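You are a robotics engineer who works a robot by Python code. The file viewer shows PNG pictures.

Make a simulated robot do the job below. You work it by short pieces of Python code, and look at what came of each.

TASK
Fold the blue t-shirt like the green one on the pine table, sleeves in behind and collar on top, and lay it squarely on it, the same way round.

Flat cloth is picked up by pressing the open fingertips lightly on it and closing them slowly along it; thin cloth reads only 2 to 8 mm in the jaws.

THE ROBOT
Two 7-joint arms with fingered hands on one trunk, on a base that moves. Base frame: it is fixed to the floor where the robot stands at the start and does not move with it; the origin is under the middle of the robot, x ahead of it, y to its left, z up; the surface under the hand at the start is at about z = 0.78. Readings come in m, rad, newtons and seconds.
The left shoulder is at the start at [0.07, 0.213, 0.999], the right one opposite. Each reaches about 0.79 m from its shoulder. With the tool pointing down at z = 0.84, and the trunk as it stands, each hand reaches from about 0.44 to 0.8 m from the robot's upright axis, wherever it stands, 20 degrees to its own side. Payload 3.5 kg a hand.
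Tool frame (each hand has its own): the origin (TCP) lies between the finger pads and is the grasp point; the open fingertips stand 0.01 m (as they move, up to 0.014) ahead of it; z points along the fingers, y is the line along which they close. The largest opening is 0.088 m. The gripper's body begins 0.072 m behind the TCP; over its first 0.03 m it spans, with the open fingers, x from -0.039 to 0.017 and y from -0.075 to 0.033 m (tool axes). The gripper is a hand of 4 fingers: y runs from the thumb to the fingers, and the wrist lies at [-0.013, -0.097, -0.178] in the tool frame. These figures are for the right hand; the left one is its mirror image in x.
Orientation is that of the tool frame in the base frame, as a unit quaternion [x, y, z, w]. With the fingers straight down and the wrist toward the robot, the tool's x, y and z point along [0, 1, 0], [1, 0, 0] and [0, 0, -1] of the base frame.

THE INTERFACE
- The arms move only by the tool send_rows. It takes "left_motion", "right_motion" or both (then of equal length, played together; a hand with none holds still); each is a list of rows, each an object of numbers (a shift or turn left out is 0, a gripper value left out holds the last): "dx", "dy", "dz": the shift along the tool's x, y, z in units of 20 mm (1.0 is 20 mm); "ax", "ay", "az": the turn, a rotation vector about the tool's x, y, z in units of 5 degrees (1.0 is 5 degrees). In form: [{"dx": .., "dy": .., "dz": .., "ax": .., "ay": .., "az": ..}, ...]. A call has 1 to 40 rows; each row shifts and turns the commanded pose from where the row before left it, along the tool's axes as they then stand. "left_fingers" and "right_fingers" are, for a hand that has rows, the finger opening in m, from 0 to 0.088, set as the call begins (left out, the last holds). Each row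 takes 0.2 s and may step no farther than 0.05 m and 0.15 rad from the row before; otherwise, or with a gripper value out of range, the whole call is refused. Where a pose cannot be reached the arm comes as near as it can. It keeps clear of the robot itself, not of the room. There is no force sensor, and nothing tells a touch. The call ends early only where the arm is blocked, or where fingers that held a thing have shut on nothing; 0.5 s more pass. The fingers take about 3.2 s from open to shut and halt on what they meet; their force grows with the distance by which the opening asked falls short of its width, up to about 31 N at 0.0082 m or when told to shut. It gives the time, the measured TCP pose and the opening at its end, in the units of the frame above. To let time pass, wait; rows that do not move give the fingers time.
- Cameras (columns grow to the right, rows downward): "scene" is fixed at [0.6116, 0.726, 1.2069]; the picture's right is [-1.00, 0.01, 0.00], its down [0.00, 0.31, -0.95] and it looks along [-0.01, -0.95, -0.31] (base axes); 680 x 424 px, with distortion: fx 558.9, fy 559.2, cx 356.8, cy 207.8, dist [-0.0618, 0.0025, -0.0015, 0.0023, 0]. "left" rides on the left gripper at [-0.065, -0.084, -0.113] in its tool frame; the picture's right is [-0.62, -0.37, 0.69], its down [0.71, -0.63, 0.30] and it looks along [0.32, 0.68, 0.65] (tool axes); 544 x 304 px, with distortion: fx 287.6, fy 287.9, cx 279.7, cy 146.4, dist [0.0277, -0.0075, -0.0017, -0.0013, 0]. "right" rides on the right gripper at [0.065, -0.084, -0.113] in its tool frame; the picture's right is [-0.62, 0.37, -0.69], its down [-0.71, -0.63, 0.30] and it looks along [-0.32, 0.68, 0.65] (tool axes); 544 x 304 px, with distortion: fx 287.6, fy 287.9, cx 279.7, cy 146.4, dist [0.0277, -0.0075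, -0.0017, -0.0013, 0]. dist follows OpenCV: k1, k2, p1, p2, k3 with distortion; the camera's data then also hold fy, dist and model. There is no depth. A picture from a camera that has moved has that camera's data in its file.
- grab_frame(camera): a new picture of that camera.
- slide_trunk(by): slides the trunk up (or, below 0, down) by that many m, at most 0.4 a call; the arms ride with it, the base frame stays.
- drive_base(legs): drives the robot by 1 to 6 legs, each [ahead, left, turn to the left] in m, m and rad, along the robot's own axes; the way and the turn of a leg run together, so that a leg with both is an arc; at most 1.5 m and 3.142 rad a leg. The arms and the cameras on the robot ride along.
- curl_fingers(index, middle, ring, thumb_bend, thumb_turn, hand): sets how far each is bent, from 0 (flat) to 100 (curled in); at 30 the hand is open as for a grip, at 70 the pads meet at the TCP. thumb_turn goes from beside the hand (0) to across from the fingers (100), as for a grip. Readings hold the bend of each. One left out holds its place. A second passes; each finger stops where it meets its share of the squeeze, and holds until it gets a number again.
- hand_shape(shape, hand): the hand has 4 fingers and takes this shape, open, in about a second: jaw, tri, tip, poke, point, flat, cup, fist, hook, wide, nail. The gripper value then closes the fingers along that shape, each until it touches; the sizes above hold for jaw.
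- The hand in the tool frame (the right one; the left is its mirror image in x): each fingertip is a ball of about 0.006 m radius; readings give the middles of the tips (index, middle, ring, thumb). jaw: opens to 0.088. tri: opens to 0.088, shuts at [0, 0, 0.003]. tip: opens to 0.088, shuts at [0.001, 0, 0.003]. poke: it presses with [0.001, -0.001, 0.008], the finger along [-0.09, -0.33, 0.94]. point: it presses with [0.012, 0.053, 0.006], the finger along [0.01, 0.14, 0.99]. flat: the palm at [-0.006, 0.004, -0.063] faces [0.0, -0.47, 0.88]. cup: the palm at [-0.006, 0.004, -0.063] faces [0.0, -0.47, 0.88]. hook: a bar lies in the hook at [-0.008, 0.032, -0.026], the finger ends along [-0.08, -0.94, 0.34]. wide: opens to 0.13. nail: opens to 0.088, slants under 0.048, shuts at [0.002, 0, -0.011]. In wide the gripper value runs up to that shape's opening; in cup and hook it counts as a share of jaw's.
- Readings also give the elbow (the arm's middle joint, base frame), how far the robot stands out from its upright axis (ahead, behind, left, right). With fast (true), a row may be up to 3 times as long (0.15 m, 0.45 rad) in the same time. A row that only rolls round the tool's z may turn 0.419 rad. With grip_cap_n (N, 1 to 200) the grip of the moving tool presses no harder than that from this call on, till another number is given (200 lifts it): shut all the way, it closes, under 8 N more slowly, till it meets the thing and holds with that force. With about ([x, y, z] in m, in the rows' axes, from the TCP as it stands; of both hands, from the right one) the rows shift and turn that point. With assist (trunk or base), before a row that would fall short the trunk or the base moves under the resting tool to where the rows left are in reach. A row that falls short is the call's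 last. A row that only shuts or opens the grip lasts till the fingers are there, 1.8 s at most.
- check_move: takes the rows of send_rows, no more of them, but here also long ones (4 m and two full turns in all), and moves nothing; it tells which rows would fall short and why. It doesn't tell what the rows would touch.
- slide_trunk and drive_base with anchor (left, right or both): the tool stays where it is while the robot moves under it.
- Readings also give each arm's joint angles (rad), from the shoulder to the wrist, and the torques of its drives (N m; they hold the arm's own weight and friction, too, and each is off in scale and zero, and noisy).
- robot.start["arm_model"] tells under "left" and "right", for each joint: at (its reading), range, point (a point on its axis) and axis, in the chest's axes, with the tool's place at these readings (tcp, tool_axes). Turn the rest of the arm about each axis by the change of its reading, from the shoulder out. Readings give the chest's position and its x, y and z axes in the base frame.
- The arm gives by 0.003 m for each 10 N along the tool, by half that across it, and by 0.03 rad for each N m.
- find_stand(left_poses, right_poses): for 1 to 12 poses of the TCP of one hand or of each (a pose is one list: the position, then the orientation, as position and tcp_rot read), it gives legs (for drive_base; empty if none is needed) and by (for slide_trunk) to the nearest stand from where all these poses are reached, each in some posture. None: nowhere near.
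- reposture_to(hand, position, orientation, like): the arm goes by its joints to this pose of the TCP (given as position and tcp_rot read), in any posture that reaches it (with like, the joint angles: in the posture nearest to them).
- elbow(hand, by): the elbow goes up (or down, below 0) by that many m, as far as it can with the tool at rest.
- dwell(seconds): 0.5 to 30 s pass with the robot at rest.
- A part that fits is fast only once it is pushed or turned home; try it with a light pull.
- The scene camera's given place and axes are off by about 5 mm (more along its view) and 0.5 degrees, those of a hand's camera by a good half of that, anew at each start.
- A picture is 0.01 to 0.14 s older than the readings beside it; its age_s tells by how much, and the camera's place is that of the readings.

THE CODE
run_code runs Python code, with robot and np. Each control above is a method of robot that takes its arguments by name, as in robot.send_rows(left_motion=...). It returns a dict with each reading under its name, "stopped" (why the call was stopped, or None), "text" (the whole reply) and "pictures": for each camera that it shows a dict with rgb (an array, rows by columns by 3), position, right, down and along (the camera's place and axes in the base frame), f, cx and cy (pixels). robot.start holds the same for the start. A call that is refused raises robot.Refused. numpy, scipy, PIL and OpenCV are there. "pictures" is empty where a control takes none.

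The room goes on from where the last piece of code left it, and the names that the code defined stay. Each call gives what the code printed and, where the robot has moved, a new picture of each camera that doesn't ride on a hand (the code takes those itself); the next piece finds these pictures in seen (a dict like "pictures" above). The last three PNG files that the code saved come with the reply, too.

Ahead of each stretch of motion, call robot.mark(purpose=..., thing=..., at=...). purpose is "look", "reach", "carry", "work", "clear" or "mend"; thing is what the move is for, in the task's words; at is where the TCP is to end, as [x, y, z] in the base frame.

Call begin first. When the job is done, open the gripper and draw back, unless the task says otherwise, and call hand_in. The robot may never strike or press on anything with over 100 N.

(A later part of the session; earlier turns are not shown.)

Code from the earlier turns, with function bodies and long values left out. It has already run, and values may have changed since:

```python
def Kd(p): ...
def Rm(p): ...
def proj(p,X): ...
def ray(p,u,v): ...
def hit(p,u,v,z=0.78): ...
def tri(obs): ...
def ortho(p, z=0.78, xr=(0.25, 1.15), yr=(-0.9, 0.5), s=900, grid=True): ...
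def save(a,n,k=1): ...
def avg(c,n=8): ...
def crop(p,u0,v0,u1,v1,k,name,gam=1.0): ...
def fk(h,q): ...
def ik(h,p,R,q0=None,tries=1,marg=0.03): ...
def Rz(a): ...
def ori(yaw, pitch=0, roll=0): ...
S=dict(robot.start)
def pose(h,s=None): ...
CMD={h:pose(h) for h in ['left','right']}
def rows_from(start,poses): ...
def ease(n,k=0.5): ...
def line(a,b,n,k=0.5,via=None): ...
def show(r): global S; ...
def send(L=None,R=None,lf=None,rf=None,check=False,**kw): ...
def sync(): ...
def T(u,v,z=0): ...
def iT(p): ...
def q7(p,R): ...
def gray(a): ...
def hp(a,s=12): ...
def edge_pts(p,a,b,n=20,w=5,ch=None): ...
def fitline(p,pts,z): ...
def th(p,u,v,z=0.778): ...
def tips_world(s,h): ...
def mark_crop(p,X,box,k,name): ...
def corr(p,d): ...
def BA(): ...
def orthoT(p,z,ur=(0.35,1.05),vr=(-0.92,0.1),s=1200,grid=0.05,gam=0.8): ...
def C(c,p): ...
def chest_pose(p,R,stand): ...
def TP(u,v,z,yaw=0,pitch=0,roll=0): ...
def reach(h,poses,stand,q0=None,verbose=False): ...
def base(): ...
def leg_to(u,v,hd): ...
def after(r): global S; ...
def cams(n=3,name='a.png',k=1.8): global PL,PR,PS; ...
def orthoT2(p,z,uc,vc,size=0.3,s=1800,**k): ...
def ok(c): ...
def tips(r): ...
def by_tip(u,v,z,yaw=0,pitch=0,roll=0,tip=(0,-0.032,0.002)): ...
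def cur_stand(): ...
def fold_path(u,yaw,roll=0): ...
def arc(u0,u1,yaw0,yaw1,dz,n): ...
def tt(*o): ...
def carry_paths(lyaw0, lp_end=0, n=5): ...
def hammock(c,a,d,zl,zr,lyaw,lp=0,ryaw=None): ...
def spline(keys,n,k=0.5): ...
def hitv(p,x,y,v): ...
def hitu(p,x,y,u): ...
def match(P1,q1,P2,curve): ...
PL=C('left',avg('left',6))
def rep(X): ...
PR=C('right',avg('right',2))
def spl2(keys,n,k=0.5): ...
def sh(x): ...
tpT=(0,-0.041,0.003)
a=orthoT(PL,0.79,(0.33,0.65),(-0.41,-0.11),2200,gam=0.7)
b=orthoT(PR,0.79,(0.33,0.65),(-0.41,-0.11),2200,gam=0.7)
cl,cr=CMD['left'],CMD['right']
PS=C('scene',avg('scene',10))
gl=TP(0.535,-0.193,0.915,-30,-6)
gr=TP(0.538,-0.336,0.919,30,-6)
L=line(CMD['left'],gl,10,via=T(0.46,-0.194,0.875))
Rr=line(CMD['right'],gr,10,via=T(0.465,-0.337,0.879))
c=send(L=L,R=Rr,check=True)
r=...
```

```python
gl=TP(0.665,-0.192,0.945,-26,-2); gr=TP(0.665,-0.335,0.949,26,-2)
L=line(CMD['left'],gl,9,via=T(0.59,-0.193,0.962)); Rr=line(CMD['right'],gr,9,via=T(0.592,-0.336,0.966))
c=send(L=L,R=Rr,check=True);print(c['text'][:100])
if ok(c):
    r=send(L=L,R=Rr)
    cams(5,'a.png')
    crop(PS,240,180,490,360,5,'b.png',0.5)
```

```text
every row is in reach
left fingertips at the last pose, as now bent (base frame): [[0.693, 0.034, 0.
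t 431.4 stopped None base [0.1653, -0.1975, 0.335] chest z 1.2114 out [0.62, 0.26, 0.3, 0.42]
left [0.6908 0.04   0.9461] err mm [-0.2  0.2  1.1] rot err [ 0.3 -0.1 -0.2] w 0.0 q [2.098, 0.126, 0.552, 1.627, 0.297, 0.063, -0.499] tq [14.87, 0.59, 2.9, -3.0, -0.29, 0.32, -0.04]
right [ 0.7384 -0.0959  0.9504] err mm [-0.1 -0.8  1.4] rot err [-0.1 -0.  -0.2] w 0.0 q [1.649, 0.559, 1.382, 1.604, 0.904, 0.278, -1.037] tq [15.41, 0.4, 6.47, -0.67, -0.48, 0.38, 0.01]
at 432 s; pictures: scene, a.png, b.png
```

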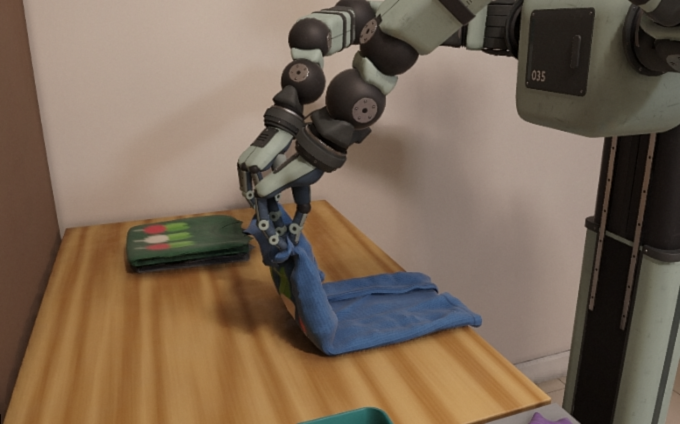

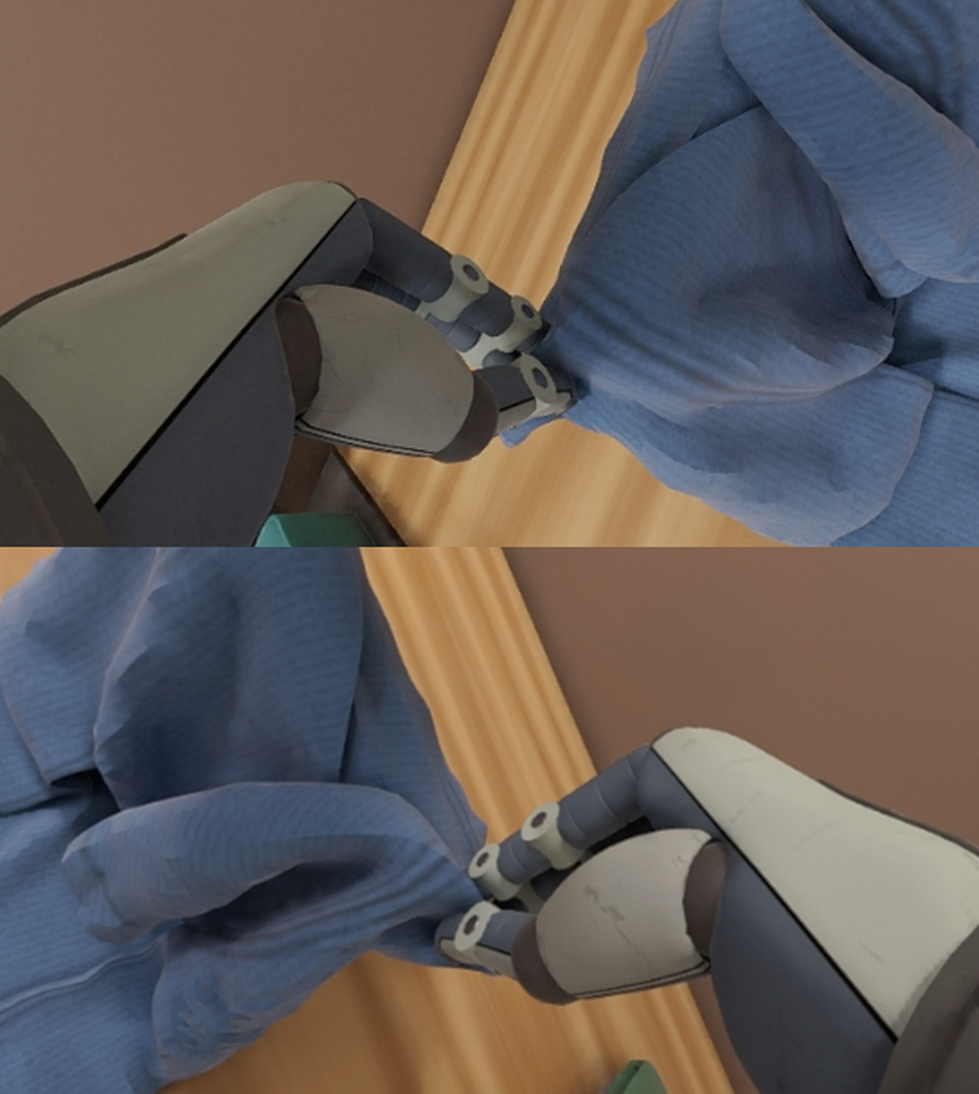

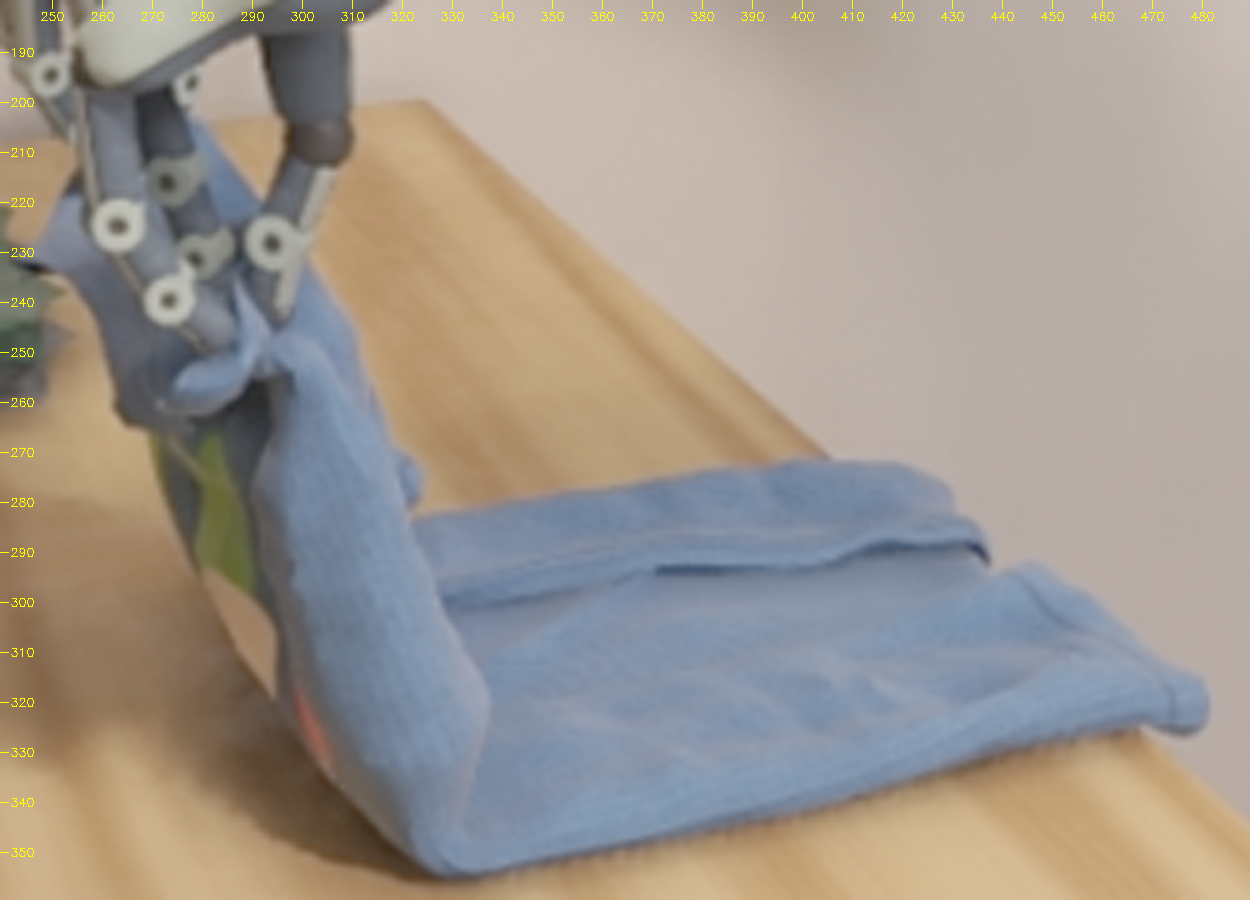

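```python
crop(PR,0,90,290,304,4,'a.png',0.5)
crop(PL,370,0,544,240,5,'b.png',0.5)
```

```text
at 432 s; pictures: a.png, b.png
```

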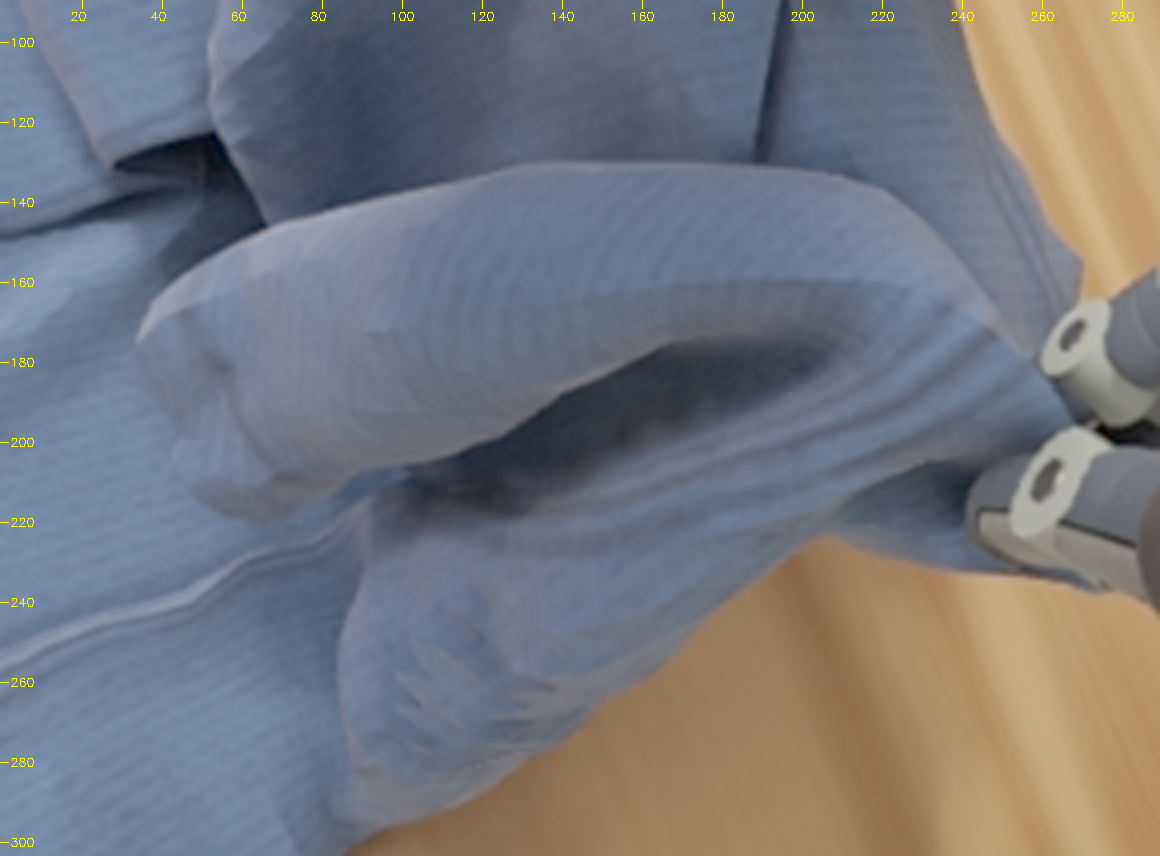

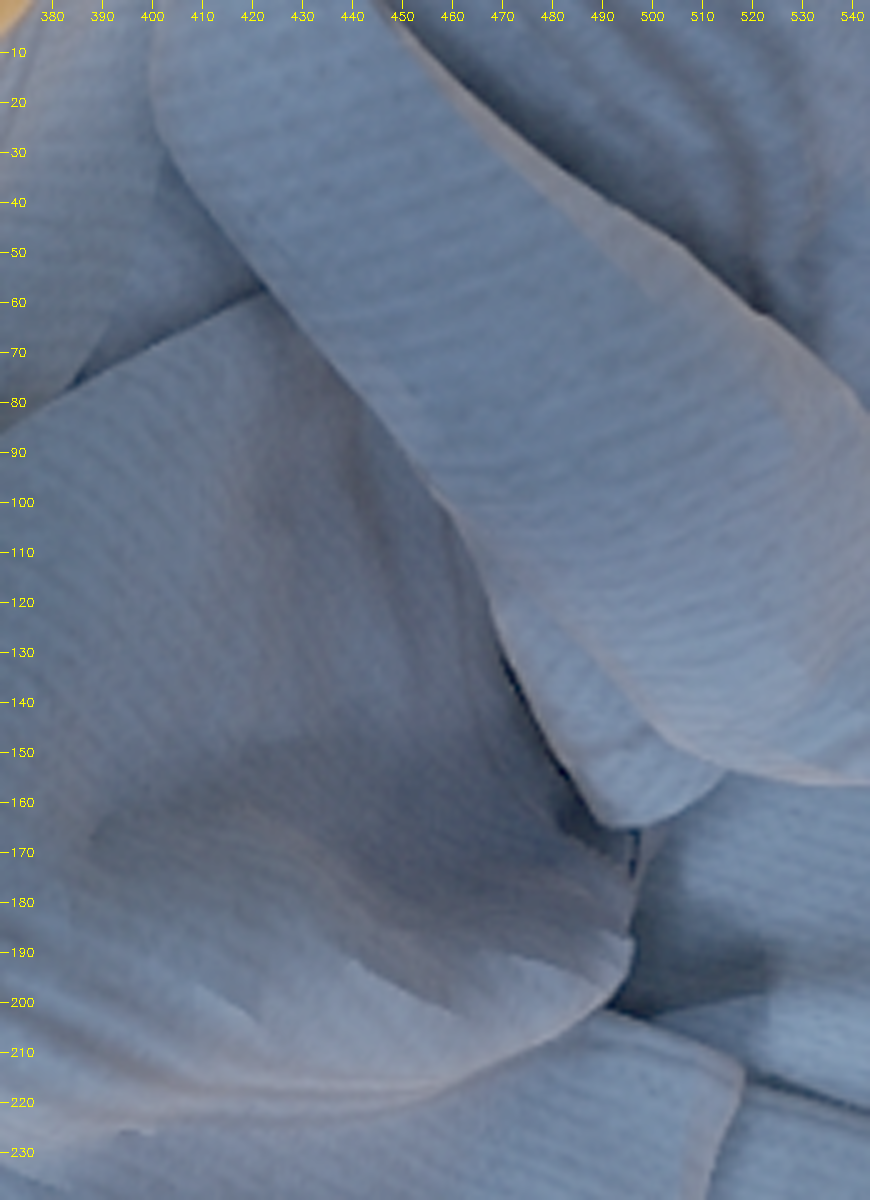

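```python
gl=TP(0.787,-0.191,0.815,-22,2); gr=TP(0.784,-0.333,0.82,22,2)
L=line(CMD['left'],gl,10,via=T(0.755,-0.192,0.90)); Rr=line(CMD['right'],gr,10,via=T(0.753,-0.334,0.904))
c=send(L=L,R=Rr,check=True);print(c['text'][:300])
if ok(c):
    r=send(L=L,R=Rr)
    cams(5,'a.png')
    crop(PS,130,240,520,424,3,'b.png',0.55)
```

```text
every row is in reach
left fingertips at the last pose, as now bent (base frame): [[0.81, 0.075, 0.813], [0.81, 0.089, 0.813], [0.806, 0.105, 0.816], [0.797, 0.081, 0.814]]
right fingertips at the last pose, as now bent (base frame): [[0.848, -0.05, 0.818], [0.86, -0.06, 0.816], [0.864, -0.074, 0.82
t 434.9 stopped None base [0.1653, -0.1975, 0.335] chest z 1.2114 out [0.74, 0.26, 0.27, 0.3]
left [0.8089 0.0811 0.8155] err mm [ 3.1 -0.2  0.5] rot err [-0.1  0.1 -0.2] w 0.0 q [1.382, -0.12, 0.433, 0.421, 0.143, -0.297, -0.588] tq [17.15, -0.21, 0.97, -4.78, -0.42, 0.33, -0.06]
right [ 0.8498 -0.0552  0.8213] err mm [-0.3 -1.5  1.3] rot err [ 0.   0.  -0.4] w 0.0 q [1.347, 0.126, 1.204, 0.595, 0.485, -0.037, -1.319] tq [17.53, -0.74, 2.82, -1.9, -0.75, 0.08, -0.06]
at 435 s; pictures: scene, a.png, b.png
```

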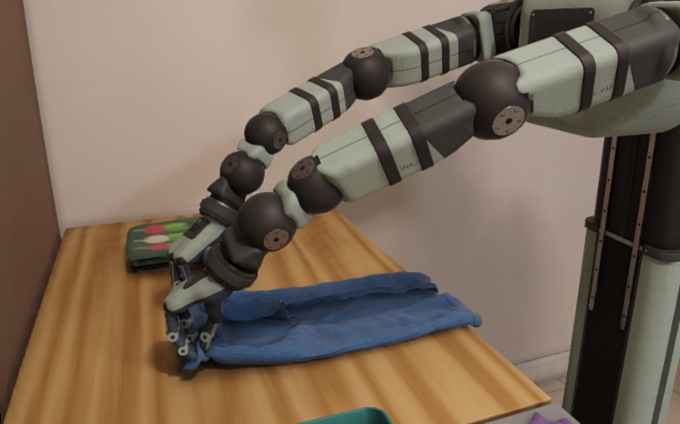

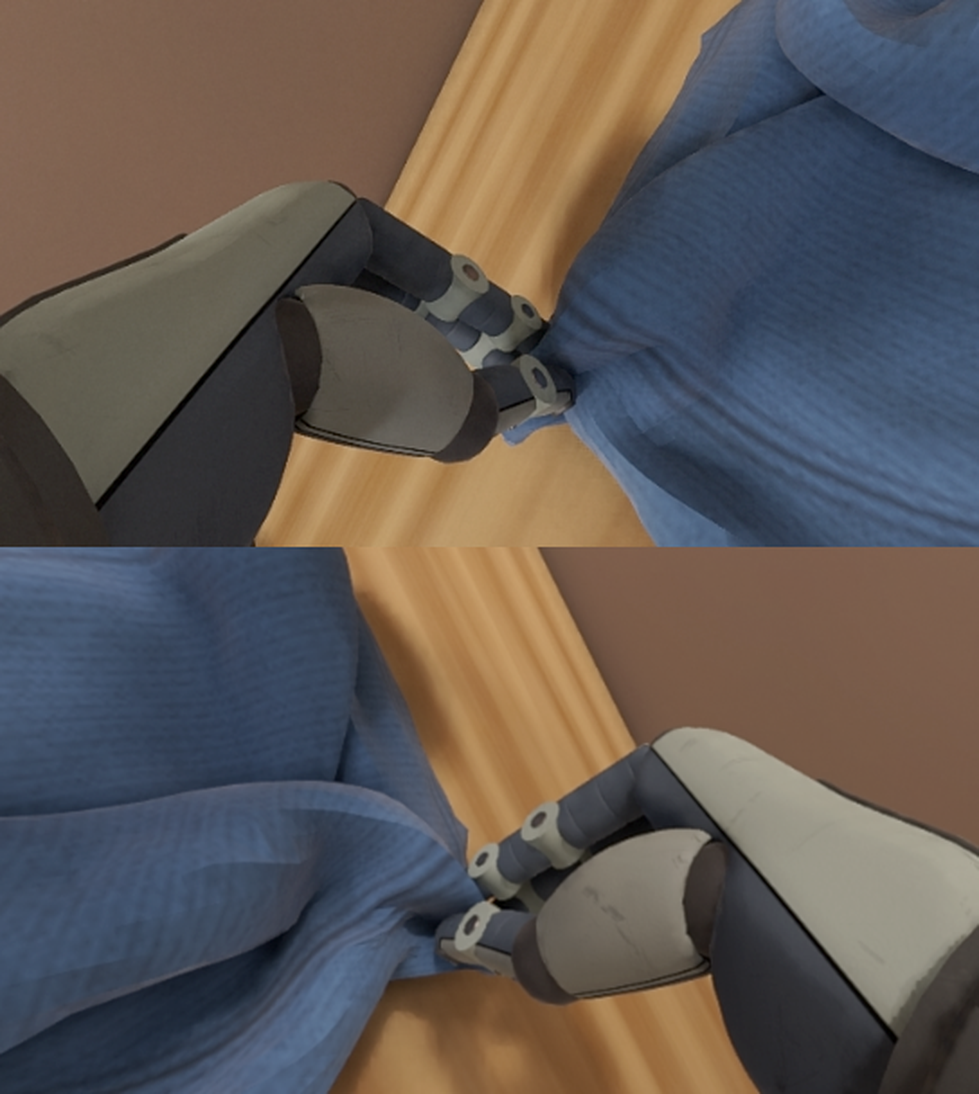

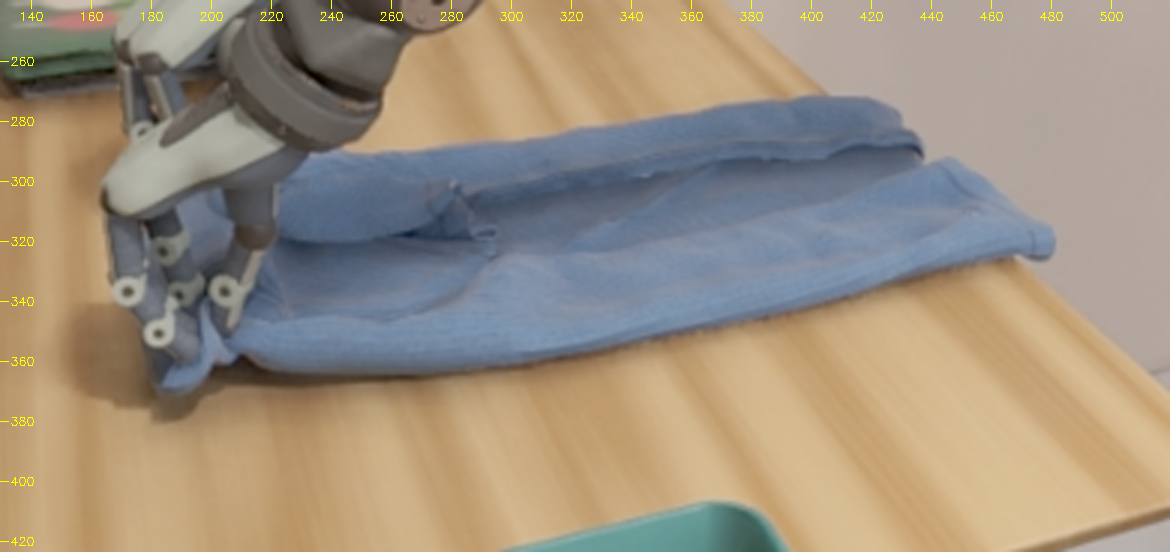

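```python
robot.mark(purpose='mend',thing='shoulders of the blue t-shirt, set down',at=T(0.803,-0.331,0.796).tolist())
r=robot.slide_trunk(by=-0.05,anchor='both'); after(r)
dl=TP(0.786,-0.191,0.7915,-21,1); dr=TP(0.783,-0.333,0.7975,21,1)
ol_=TP(0.806,-0.192,0.7905,-21,2); or_=TP(0.803,-0.332,0.7965,21,2)
ul=TP(0.795,-0.17,0.85,-25,8); ur=TP(0.79,-0.35,0.855,30,8)
L1=line(CMD['left'],dl,3); R1=line(CMD['right'],dr,3)
L2=line(dl,ol_,8,0)+line(ol_,ul,5,via=ol_[0]+[0,0,0.035]); R2=line(dr,or_,8,0)+line(or_,ur,5,via=or_[0]+[0,0,0.035])
c=send(L=L1+L2,R=R1+R2,check=True);print(c['text'][:300])
if ok(c):
    r=send(L=L1,R=R1)
    r=send(L=L2,R=R2,lf=0.04,rf=0.04)
    cams(4,'a.png')
    crop(PS,130,240,520,424,3,'b.png',0.55)
```

```text
t 436.7 stopped None base [0.1653, -0.1975, 0.335] chest z 1.1619 out [0.74, 0.26, 0.27, 0.32]
left [0.8074 0.0813 0.8166] err mm [0. 0. 0.] rot err [0. 0. 0.] w 0.0 q [1.606, -0.051, 0.489, 0.738, 0.194, -0.209, -0.586] tq [16.74, -0.37, 1.24, -4.27, -0.52, 0.25, -0.09]
right [ 0.8495 -0.0556  0.822 ] err mm [0. 0. 0.] rot err [0. 0. 0.] w 0.0 q [1.447, 0.22, 1.292, 0.789, 0.602, 0.045, -1.316] tq [17.35, -0.34, 4.17, -1.25, -0.81, 0.09, -0.09]
base in table frame [ 0.09  -0.241  0.   ] -0.20591386311742
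left hand would fall short: row 11 (row 11: the arm is stretched; short by 0.004 m and 0.0 rad; another posture of the arm reaches the last pose; with assist the robot looks for a place from which the rows are in reach)
left fingertips at the last pose, as now bent (base frame): [[0.809, 0.097, 0.84
at 437 s; pictures: scene
```

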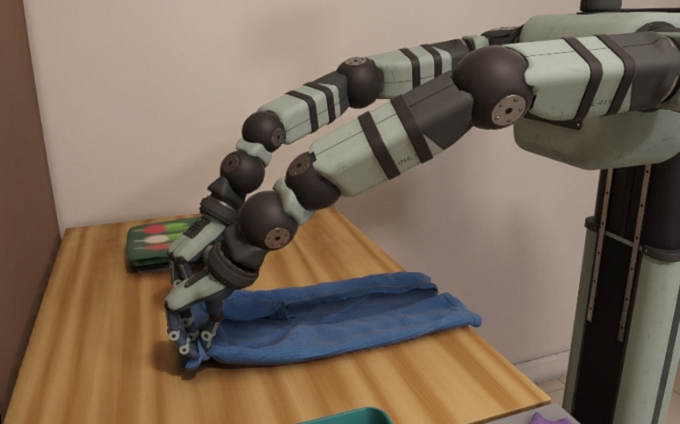

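```python
print(cur_stand())
for h in ['left','right']:
    print(h, iT(CMD[h][0]) if isinstance(CMD,dict) else CMD)
cams(3,'a.png')
```

```text
(np.float64(0.09031288181170705), np.float64(-0.24119271004502735), np.float64(-0.20591386311742), 1.1619)
left [ 0.78856267 -0.1915029   0.8166    ]
right [ 0.78279949 -0.33461406  0.822     ]
at 437 s; pictures: a.png
```

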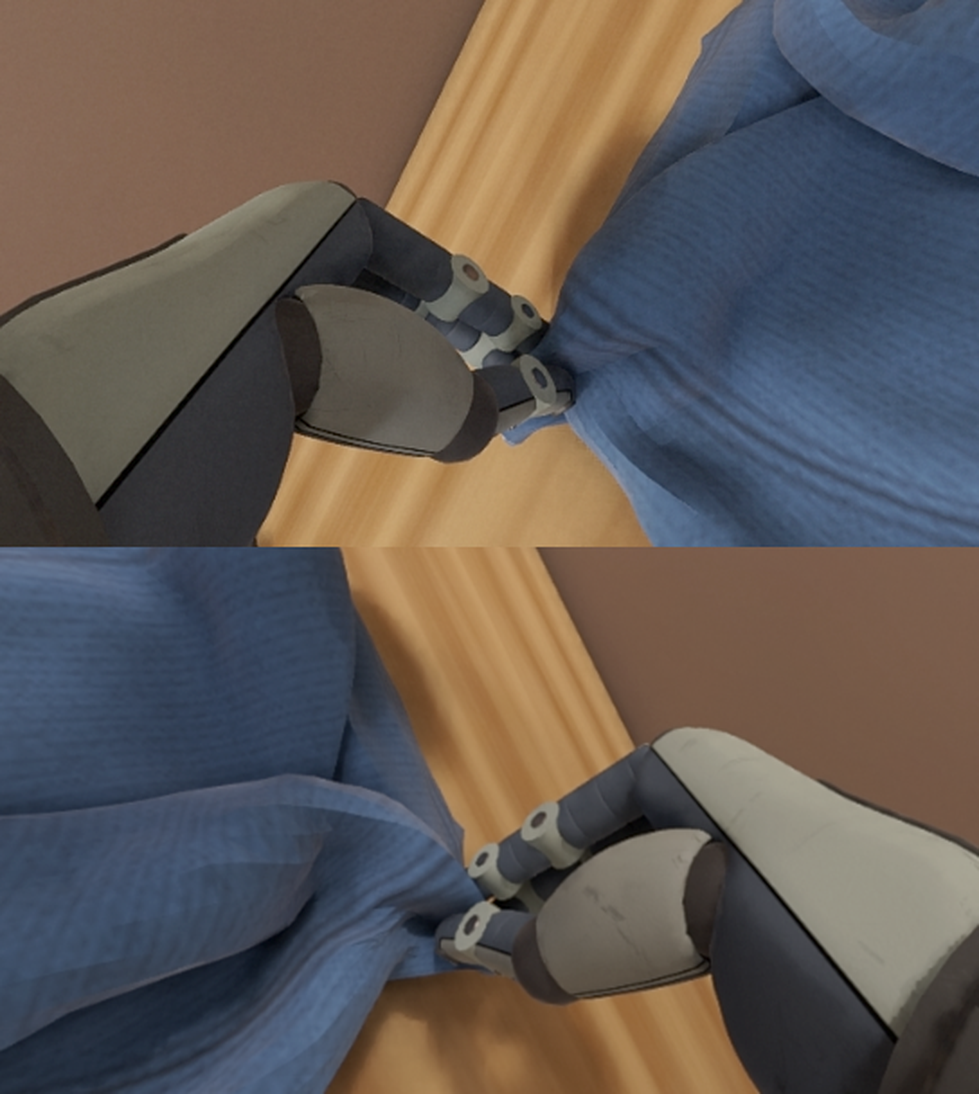

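```python
crop(PS,150,80,560,380,3,'b.png',0.8)
for nm in ['dl','dr','L1','R1','L2','R2']:
    x=globals()[nm]
    if isinstance(x,list):
        print(nm,len(x),[iT(p).round(4).tolist() for p,R in (x[0],x[len(x)//2],x[-1])])
    else: print(nm,iT(x[0]).round(4))
print(S['left_opening'] if 'left_opening' in S else list(S.keys()))
```

```text
dl [ 0.786  -0.191   0.7915]
dr [ 0.783  -0.333   0.7975]
L1 3 [[0.7878, -0.1914, 0.8093], [0.7867, -0.1911, 0.7988], [0.786, -0.191, 0.7915]]
R1 3 [[0.7829, -0.3341, 0.8149], [0.7829, -0.3335, 0.8046], [0.783, -0.333, 0.7975]]
L2 13 [[0.7885, -0.1911, 0.7914], [0.8035, -0.1919, 0.7906], [0.795, -0.17, 0.85]]
R2 13 [[0.7855, -0.3329, 0.7974], [0.8005, -0.3321, 0.7966], [0.79, -0.35, 0.855]]
['stopped', 'text', 'time_s', 'left_position', 'left_tcp_rot', 'left_width', 'left_shape', 'left_bend', 'left_fingertips', 'left_joint angles', 'left_joint torques', 'left_elbow', 'right_position', 'right_tcp_rot', 'right_width', 'right_shape', 'right_bend', 'right_fingertips', 'right_joint angles', 'right_joint torques', 'right_elbow', 'trunk travel left (down, up)', 'robot x, y, heading', 'stands out', 'chest position', 'chest axes', 'pictures', 'arm_model', "right joints allow a turn about the tool's z of", "left joints allow a turn about the tool's z of"]
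at 437 s; pictures: b.png
```

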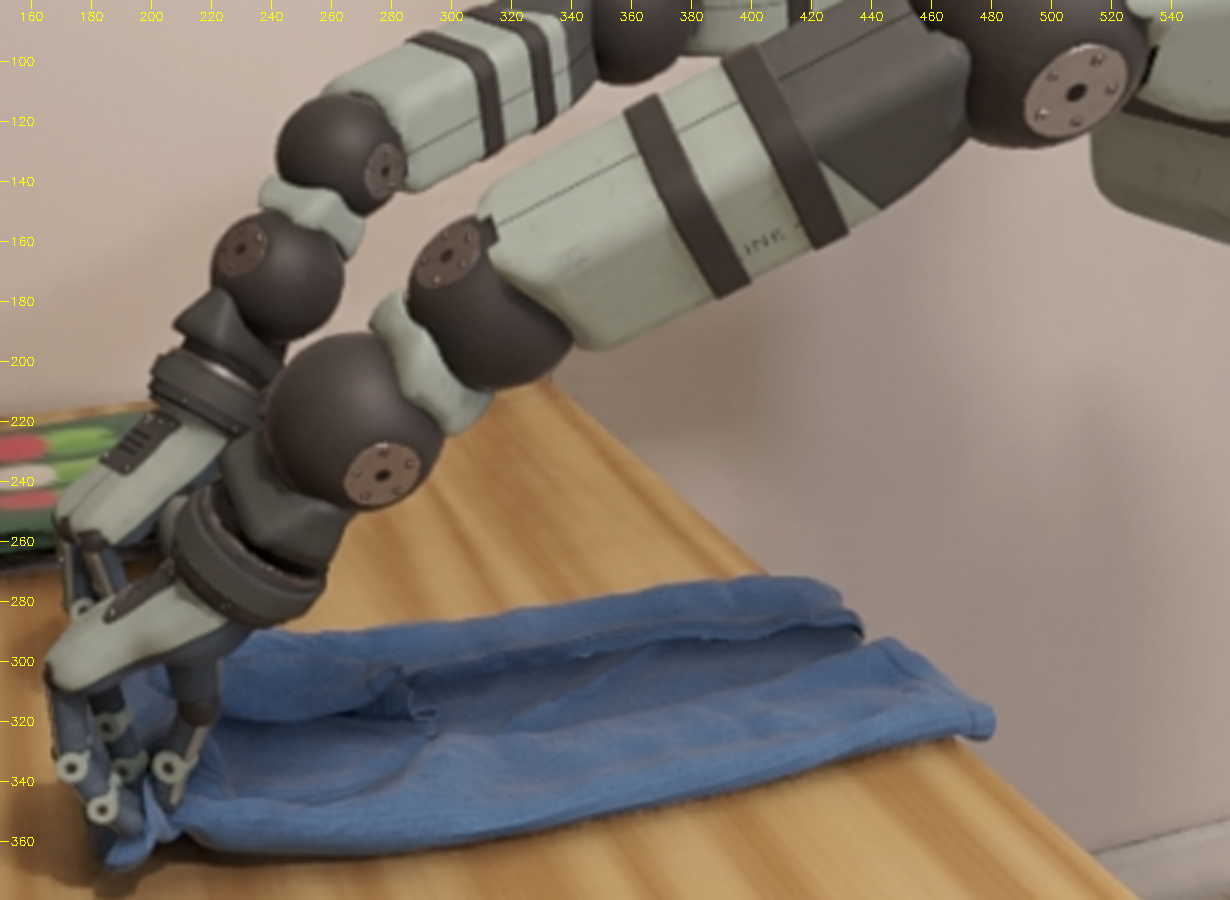

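```python
dl=TP(0.786,-0.191,0.7915,-21,3); dr=TP(0.783,-0.333,0.7975,21,2)
L1=line(CMD['left'],dl,3); R1=line(CMD['right'],dr,3)
el=TP(0.802,-0.192,0.7905,-18,5); er=TP(0.801,-0.332,0.7965,18,3)
ul=TP(0.775,-0.165,0.86,-18,5); ur_=TP(0.775,-0.355,0.865,25,5)
L2=line(dl,el,7,0.1)+line(el,ul,5,0.5,via=T(0.804,-0.19,0.85)); R2=line(dr,er,7,0.1)+line(er,ur_,5,0.5,via=T(0.803,-0.334,0.855))
c=send(L1+L2,R1+R2,check=True); print(c['text'][:600])
```

```text
every row is in reach
left fingertips at the last pose, as now bent (base frame): [[0.789, 0.096, 0.857], [0.787, 0.11, 0.857], [0.783, 0.126, 0.859], [0.776, 0.1, 0.857]]
right fingertips at the last pose, as now bent (base frame): [[0.847, -0.071, 0.862], [0.86, -0.081, 0.86], [0.864, -0.094, 0.864], [0.843, -0.084, 0.86]]
at 437 s; pictures: scene
```

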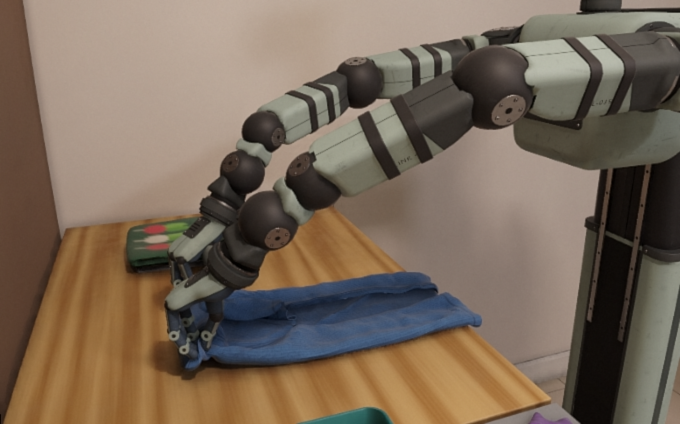

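```python
robot.mark(purpose='mend',thing='blue t-shirt shoulders: set down flat',at=dl[0].round(3).tolist())
r=send(L1,R1)
robot.mark(purpose='clear',thing='blue t-shirt shoulders',at=ul[0].round(3).tolist())
r=send(L2,R2,lf=0.04,rf=0.04)
cams(4,'a.png')
save(np.hstack([orthoT(PL,0.79,(0.55,0.92),(-0.45,-0.08),1400),orthoT(PR,0.79,(0.55,0.92),(-0.45,-0.08),1400)]),'b.png')
```

```text
t 437.8 stopped None base [0.1653, -0.1975, 0.335] chest z 1.162 out [0.74, 0.26, 0.27, 0.31]
left [0.8048 0.0807 0.7921] err mm [-0.  -0.2  0.6] rot err [ 0.  -0.1  0.1] w 0.0 q [1.541, -0.058, 0.482, 0.702, 0.176, -0.161, -0.578] tq [15.67, -0.02, 1.31, -3.69, -0.32, 0.06, -0.05]
right [ 0.8485 -0.0532  0.7979] err mm [-0.7  0.8  0.4] rot err [0.1 0.1 0.3] w 0.0 q [1.396, 0.173, 1.265, 0.7, 0.555, 0.021, -1.325] tq [16.68, 0.4, 3.49, -0.55, -0.56, 0.18, 0.01]
t 441.2 stopped None base [0.1653, -0.1975, 0.335] chest z 1.1604 out [0.74, 0.26, 0.29, 0.37]
left [0.7842 0.1014 0.8604] err mm [-1.6 -0.4  0.4] rot err [ 0.2 -0.1 -0. ] w 0.0394 q [1.826, 0.075, 0.506, 1.121, 0.22, -0.005, -0.524] tq [17.01, 0.44, 2.69, -3.65, -0.54, 0.4, -0.05]
right [ 0.8491 -0.076   0.865 ] err mm [0.2 1.4 0. ] rot err [0.2 0.  0.3] w 0.0403 q [1.524, 0.393, 1.337, 1.035, 0.609, 0.079, -1.351] tq [17.05, -0.5, 5.18, -0.79, -0.81, 0.05, -0.02]
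at 441 s; pictures: scene, a.png, b.png
```

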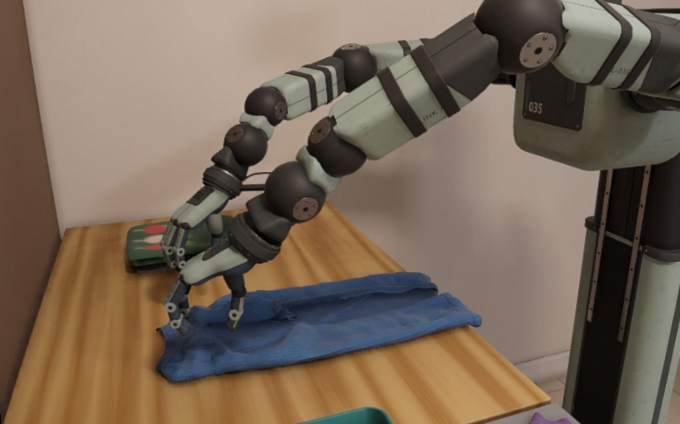

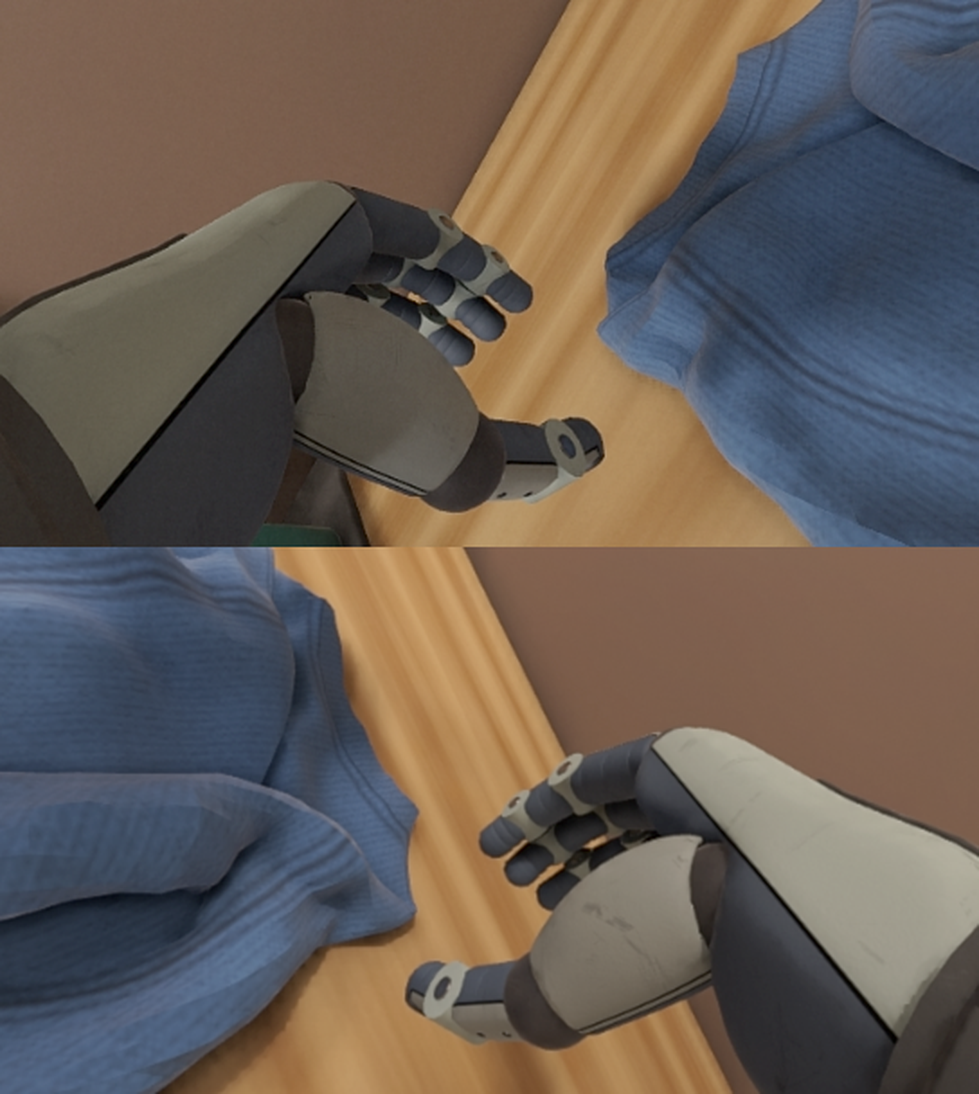

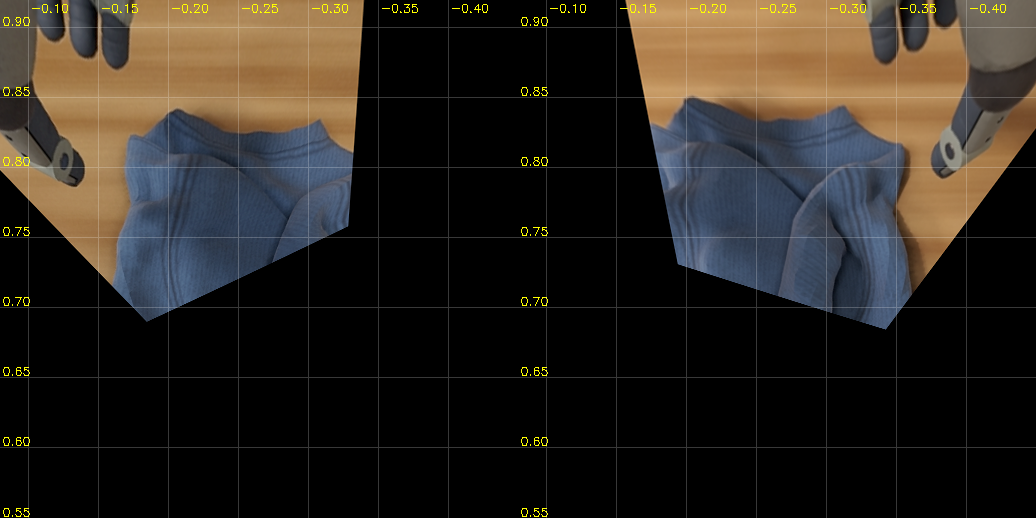

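```python
print(tpT)
gl=TP(0.56,-0.13,0.90,-20,0)
sr=by_tip(0.725,-0.385,0.845,80,22,-14,tip=tpT)
print(iT(sr[0]))
L1=line(CMD['left'],gl,14,0.6,via=T(0.69,-0.12,0.92)); R1=line(CMD['right'],sr,14,0.6,via=T(0.745,-0.37,0.89))
R2=line(sr,by_tip(0.72,-0.35,0.80,80,22,-14,tip=tpT),4)+line(by_tip(0.72,-0.35,0.80,80,22,-14,tip=tpT),by_tip(0.715,-0.18,0.80,80,22,-14,tip=tpT),10)
c=send(L1+[gl]*14,R1+R2,check=True); print(c['text'][:900])
```

```text
(0, -0.041, 0.003)
[ 0.73069706 -0.34851083  0.8630578 ]
every row is in reach
left fingertips at the last pose, as now bent (base frame): [[0.596, 0.058, 0.897], [0.596, 0.072, 0.897], [0.596, 0.086, 0.899], [0.544, 0.063, 0.897]]
right fingertips at the last pose, as now bent (base frame): [[0.719, 0.129, 0.824], [0.733, 0.13, 0.827], [0.746, 0.13, 0.833], [0.732, 0.082, 0.806]]
at 441 s; pictures: scene
```

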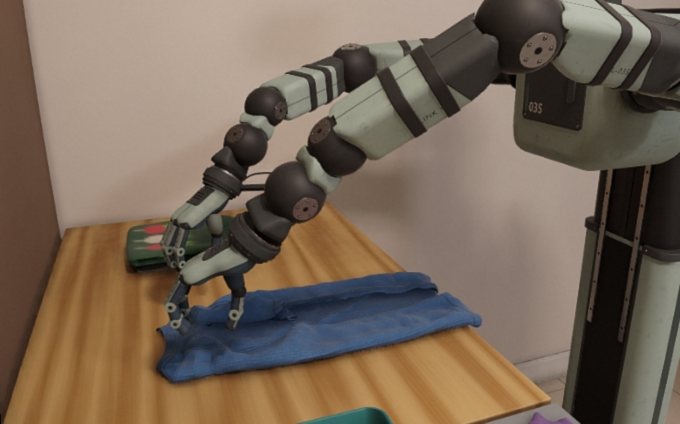

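```python
robot.mark(purpose='mend',thing='blue t-shirt right sleeve: stroke it flat again',at=sr[0].round(3).tolist())
r=send(L1,R1,lf=0.04,rf=0.07)
cams(4,'a.png')
save(np.hstack([orthoT(PL,0.80,(0.55,0.92),(-0.45,-0.08),1400),orthoT(PR,0.80,(0.55,0.92),(-0.45,-0.08),1400)]),'b.png')
crop(PS,140,240,340,400,5,'c.png',0.75)
```

```text
t 445.2 stopped None base [0.1653, -0.1975, 0.335] chest z 1.1613 out [0.68, 0.26, 0.37, 0.42]
left [0.5704 0.0631 0.8998] err mm [-1.  -0.3 -0.2] rot err [ 0.2 -0.3  0.4] w 0.0394 q [2.272, 0.335, 0.494, 2.185, 0.36, 0.445, -0.387] tq [11.37, -0.85, 3.01, -1.7, -0.39, 0.35, -0.04]
right [ 0.8052 -0.0856  0.8623] err mm [ 0.2  0.4 -0.8] rot err [ 0.2 -0.  -0.1] w 0.072 q [1.452, 0.56, 1.178, 1.047, 0.087, -0.613, -2.047] tq [15.89, -0.21, 5.65, -1.24, -1.04, -0.18, 0.01]
at 445 s; pictures: scene, a.png, b.png, c.png
```

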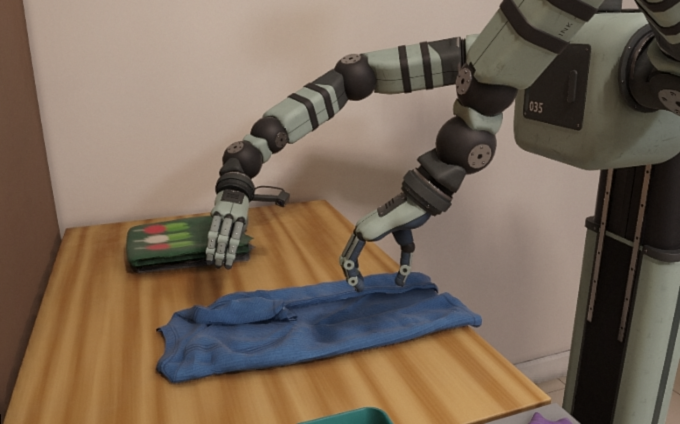

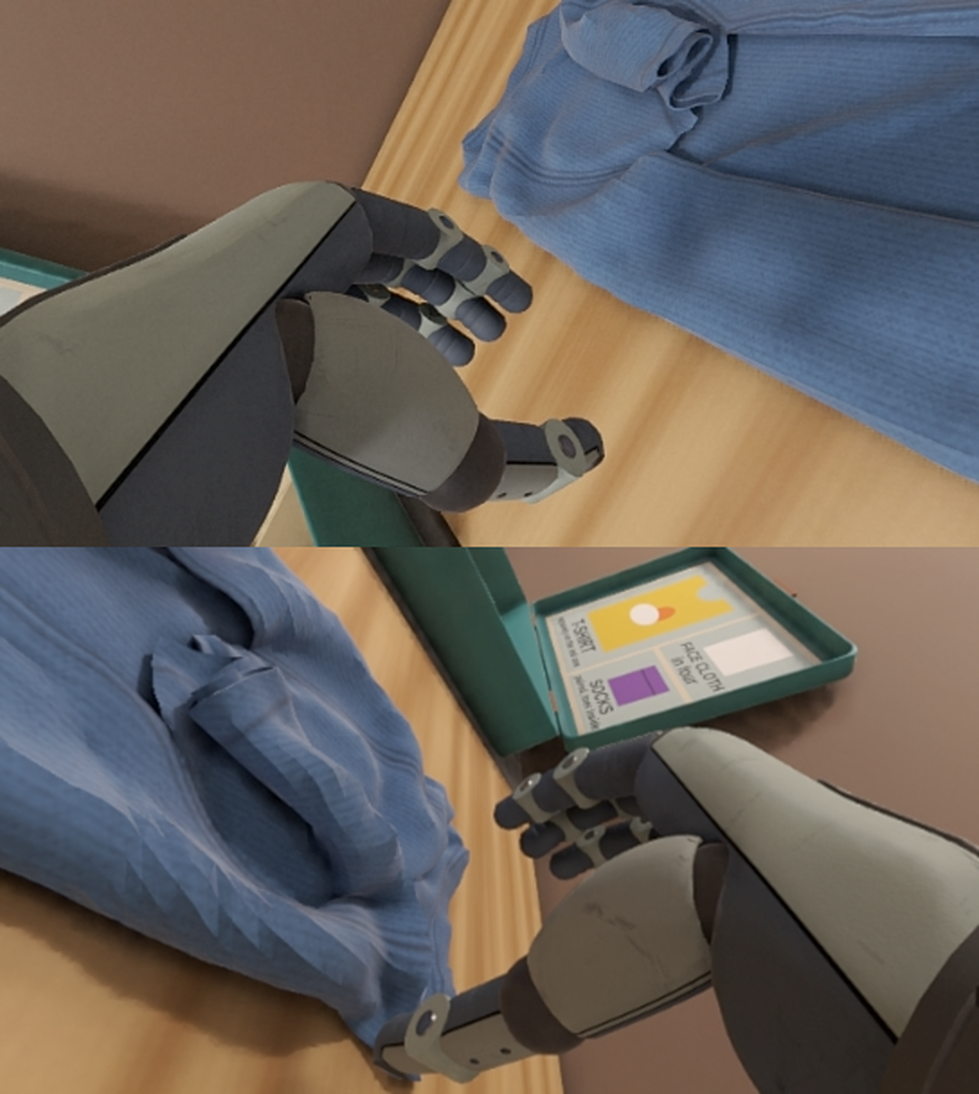

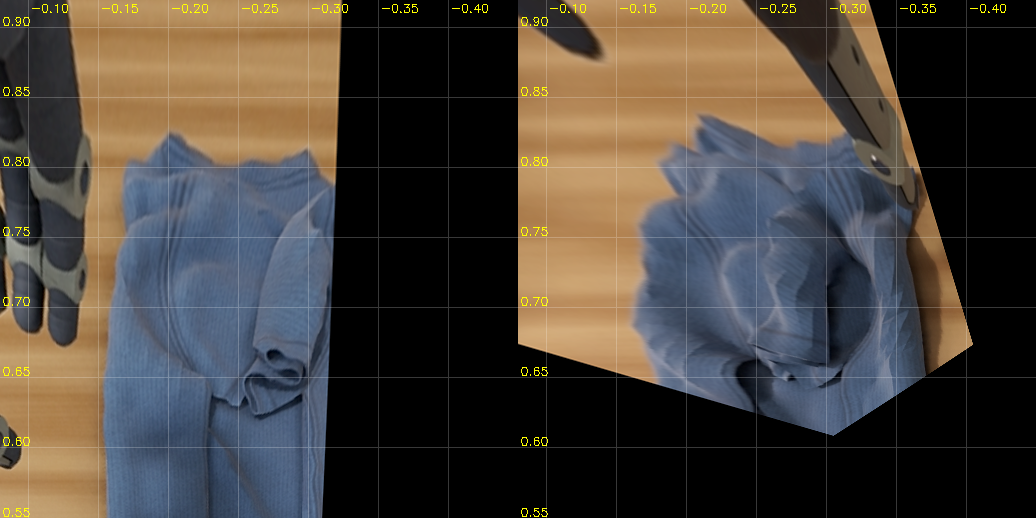

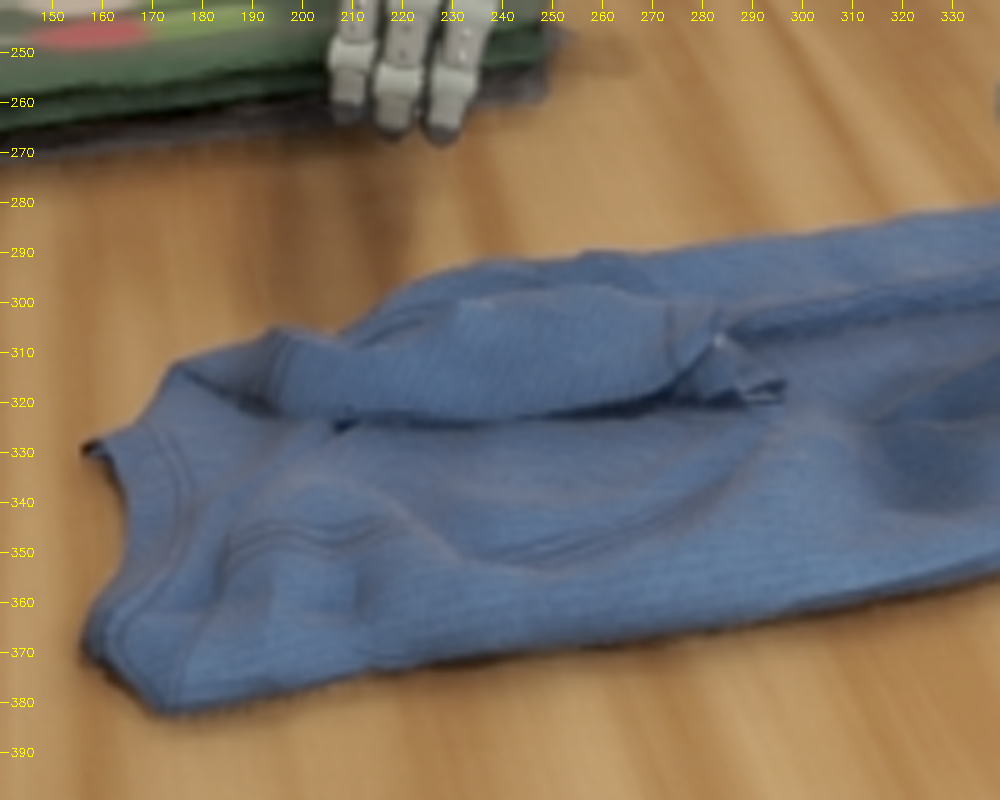

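```python
crop(PL,290,0,430,100,7,'a.png',0.7); crop(PR,50,10,270,250,4,'b.png',0.7)
```

```text
at 445 s; pictures: a.png, b.png
```

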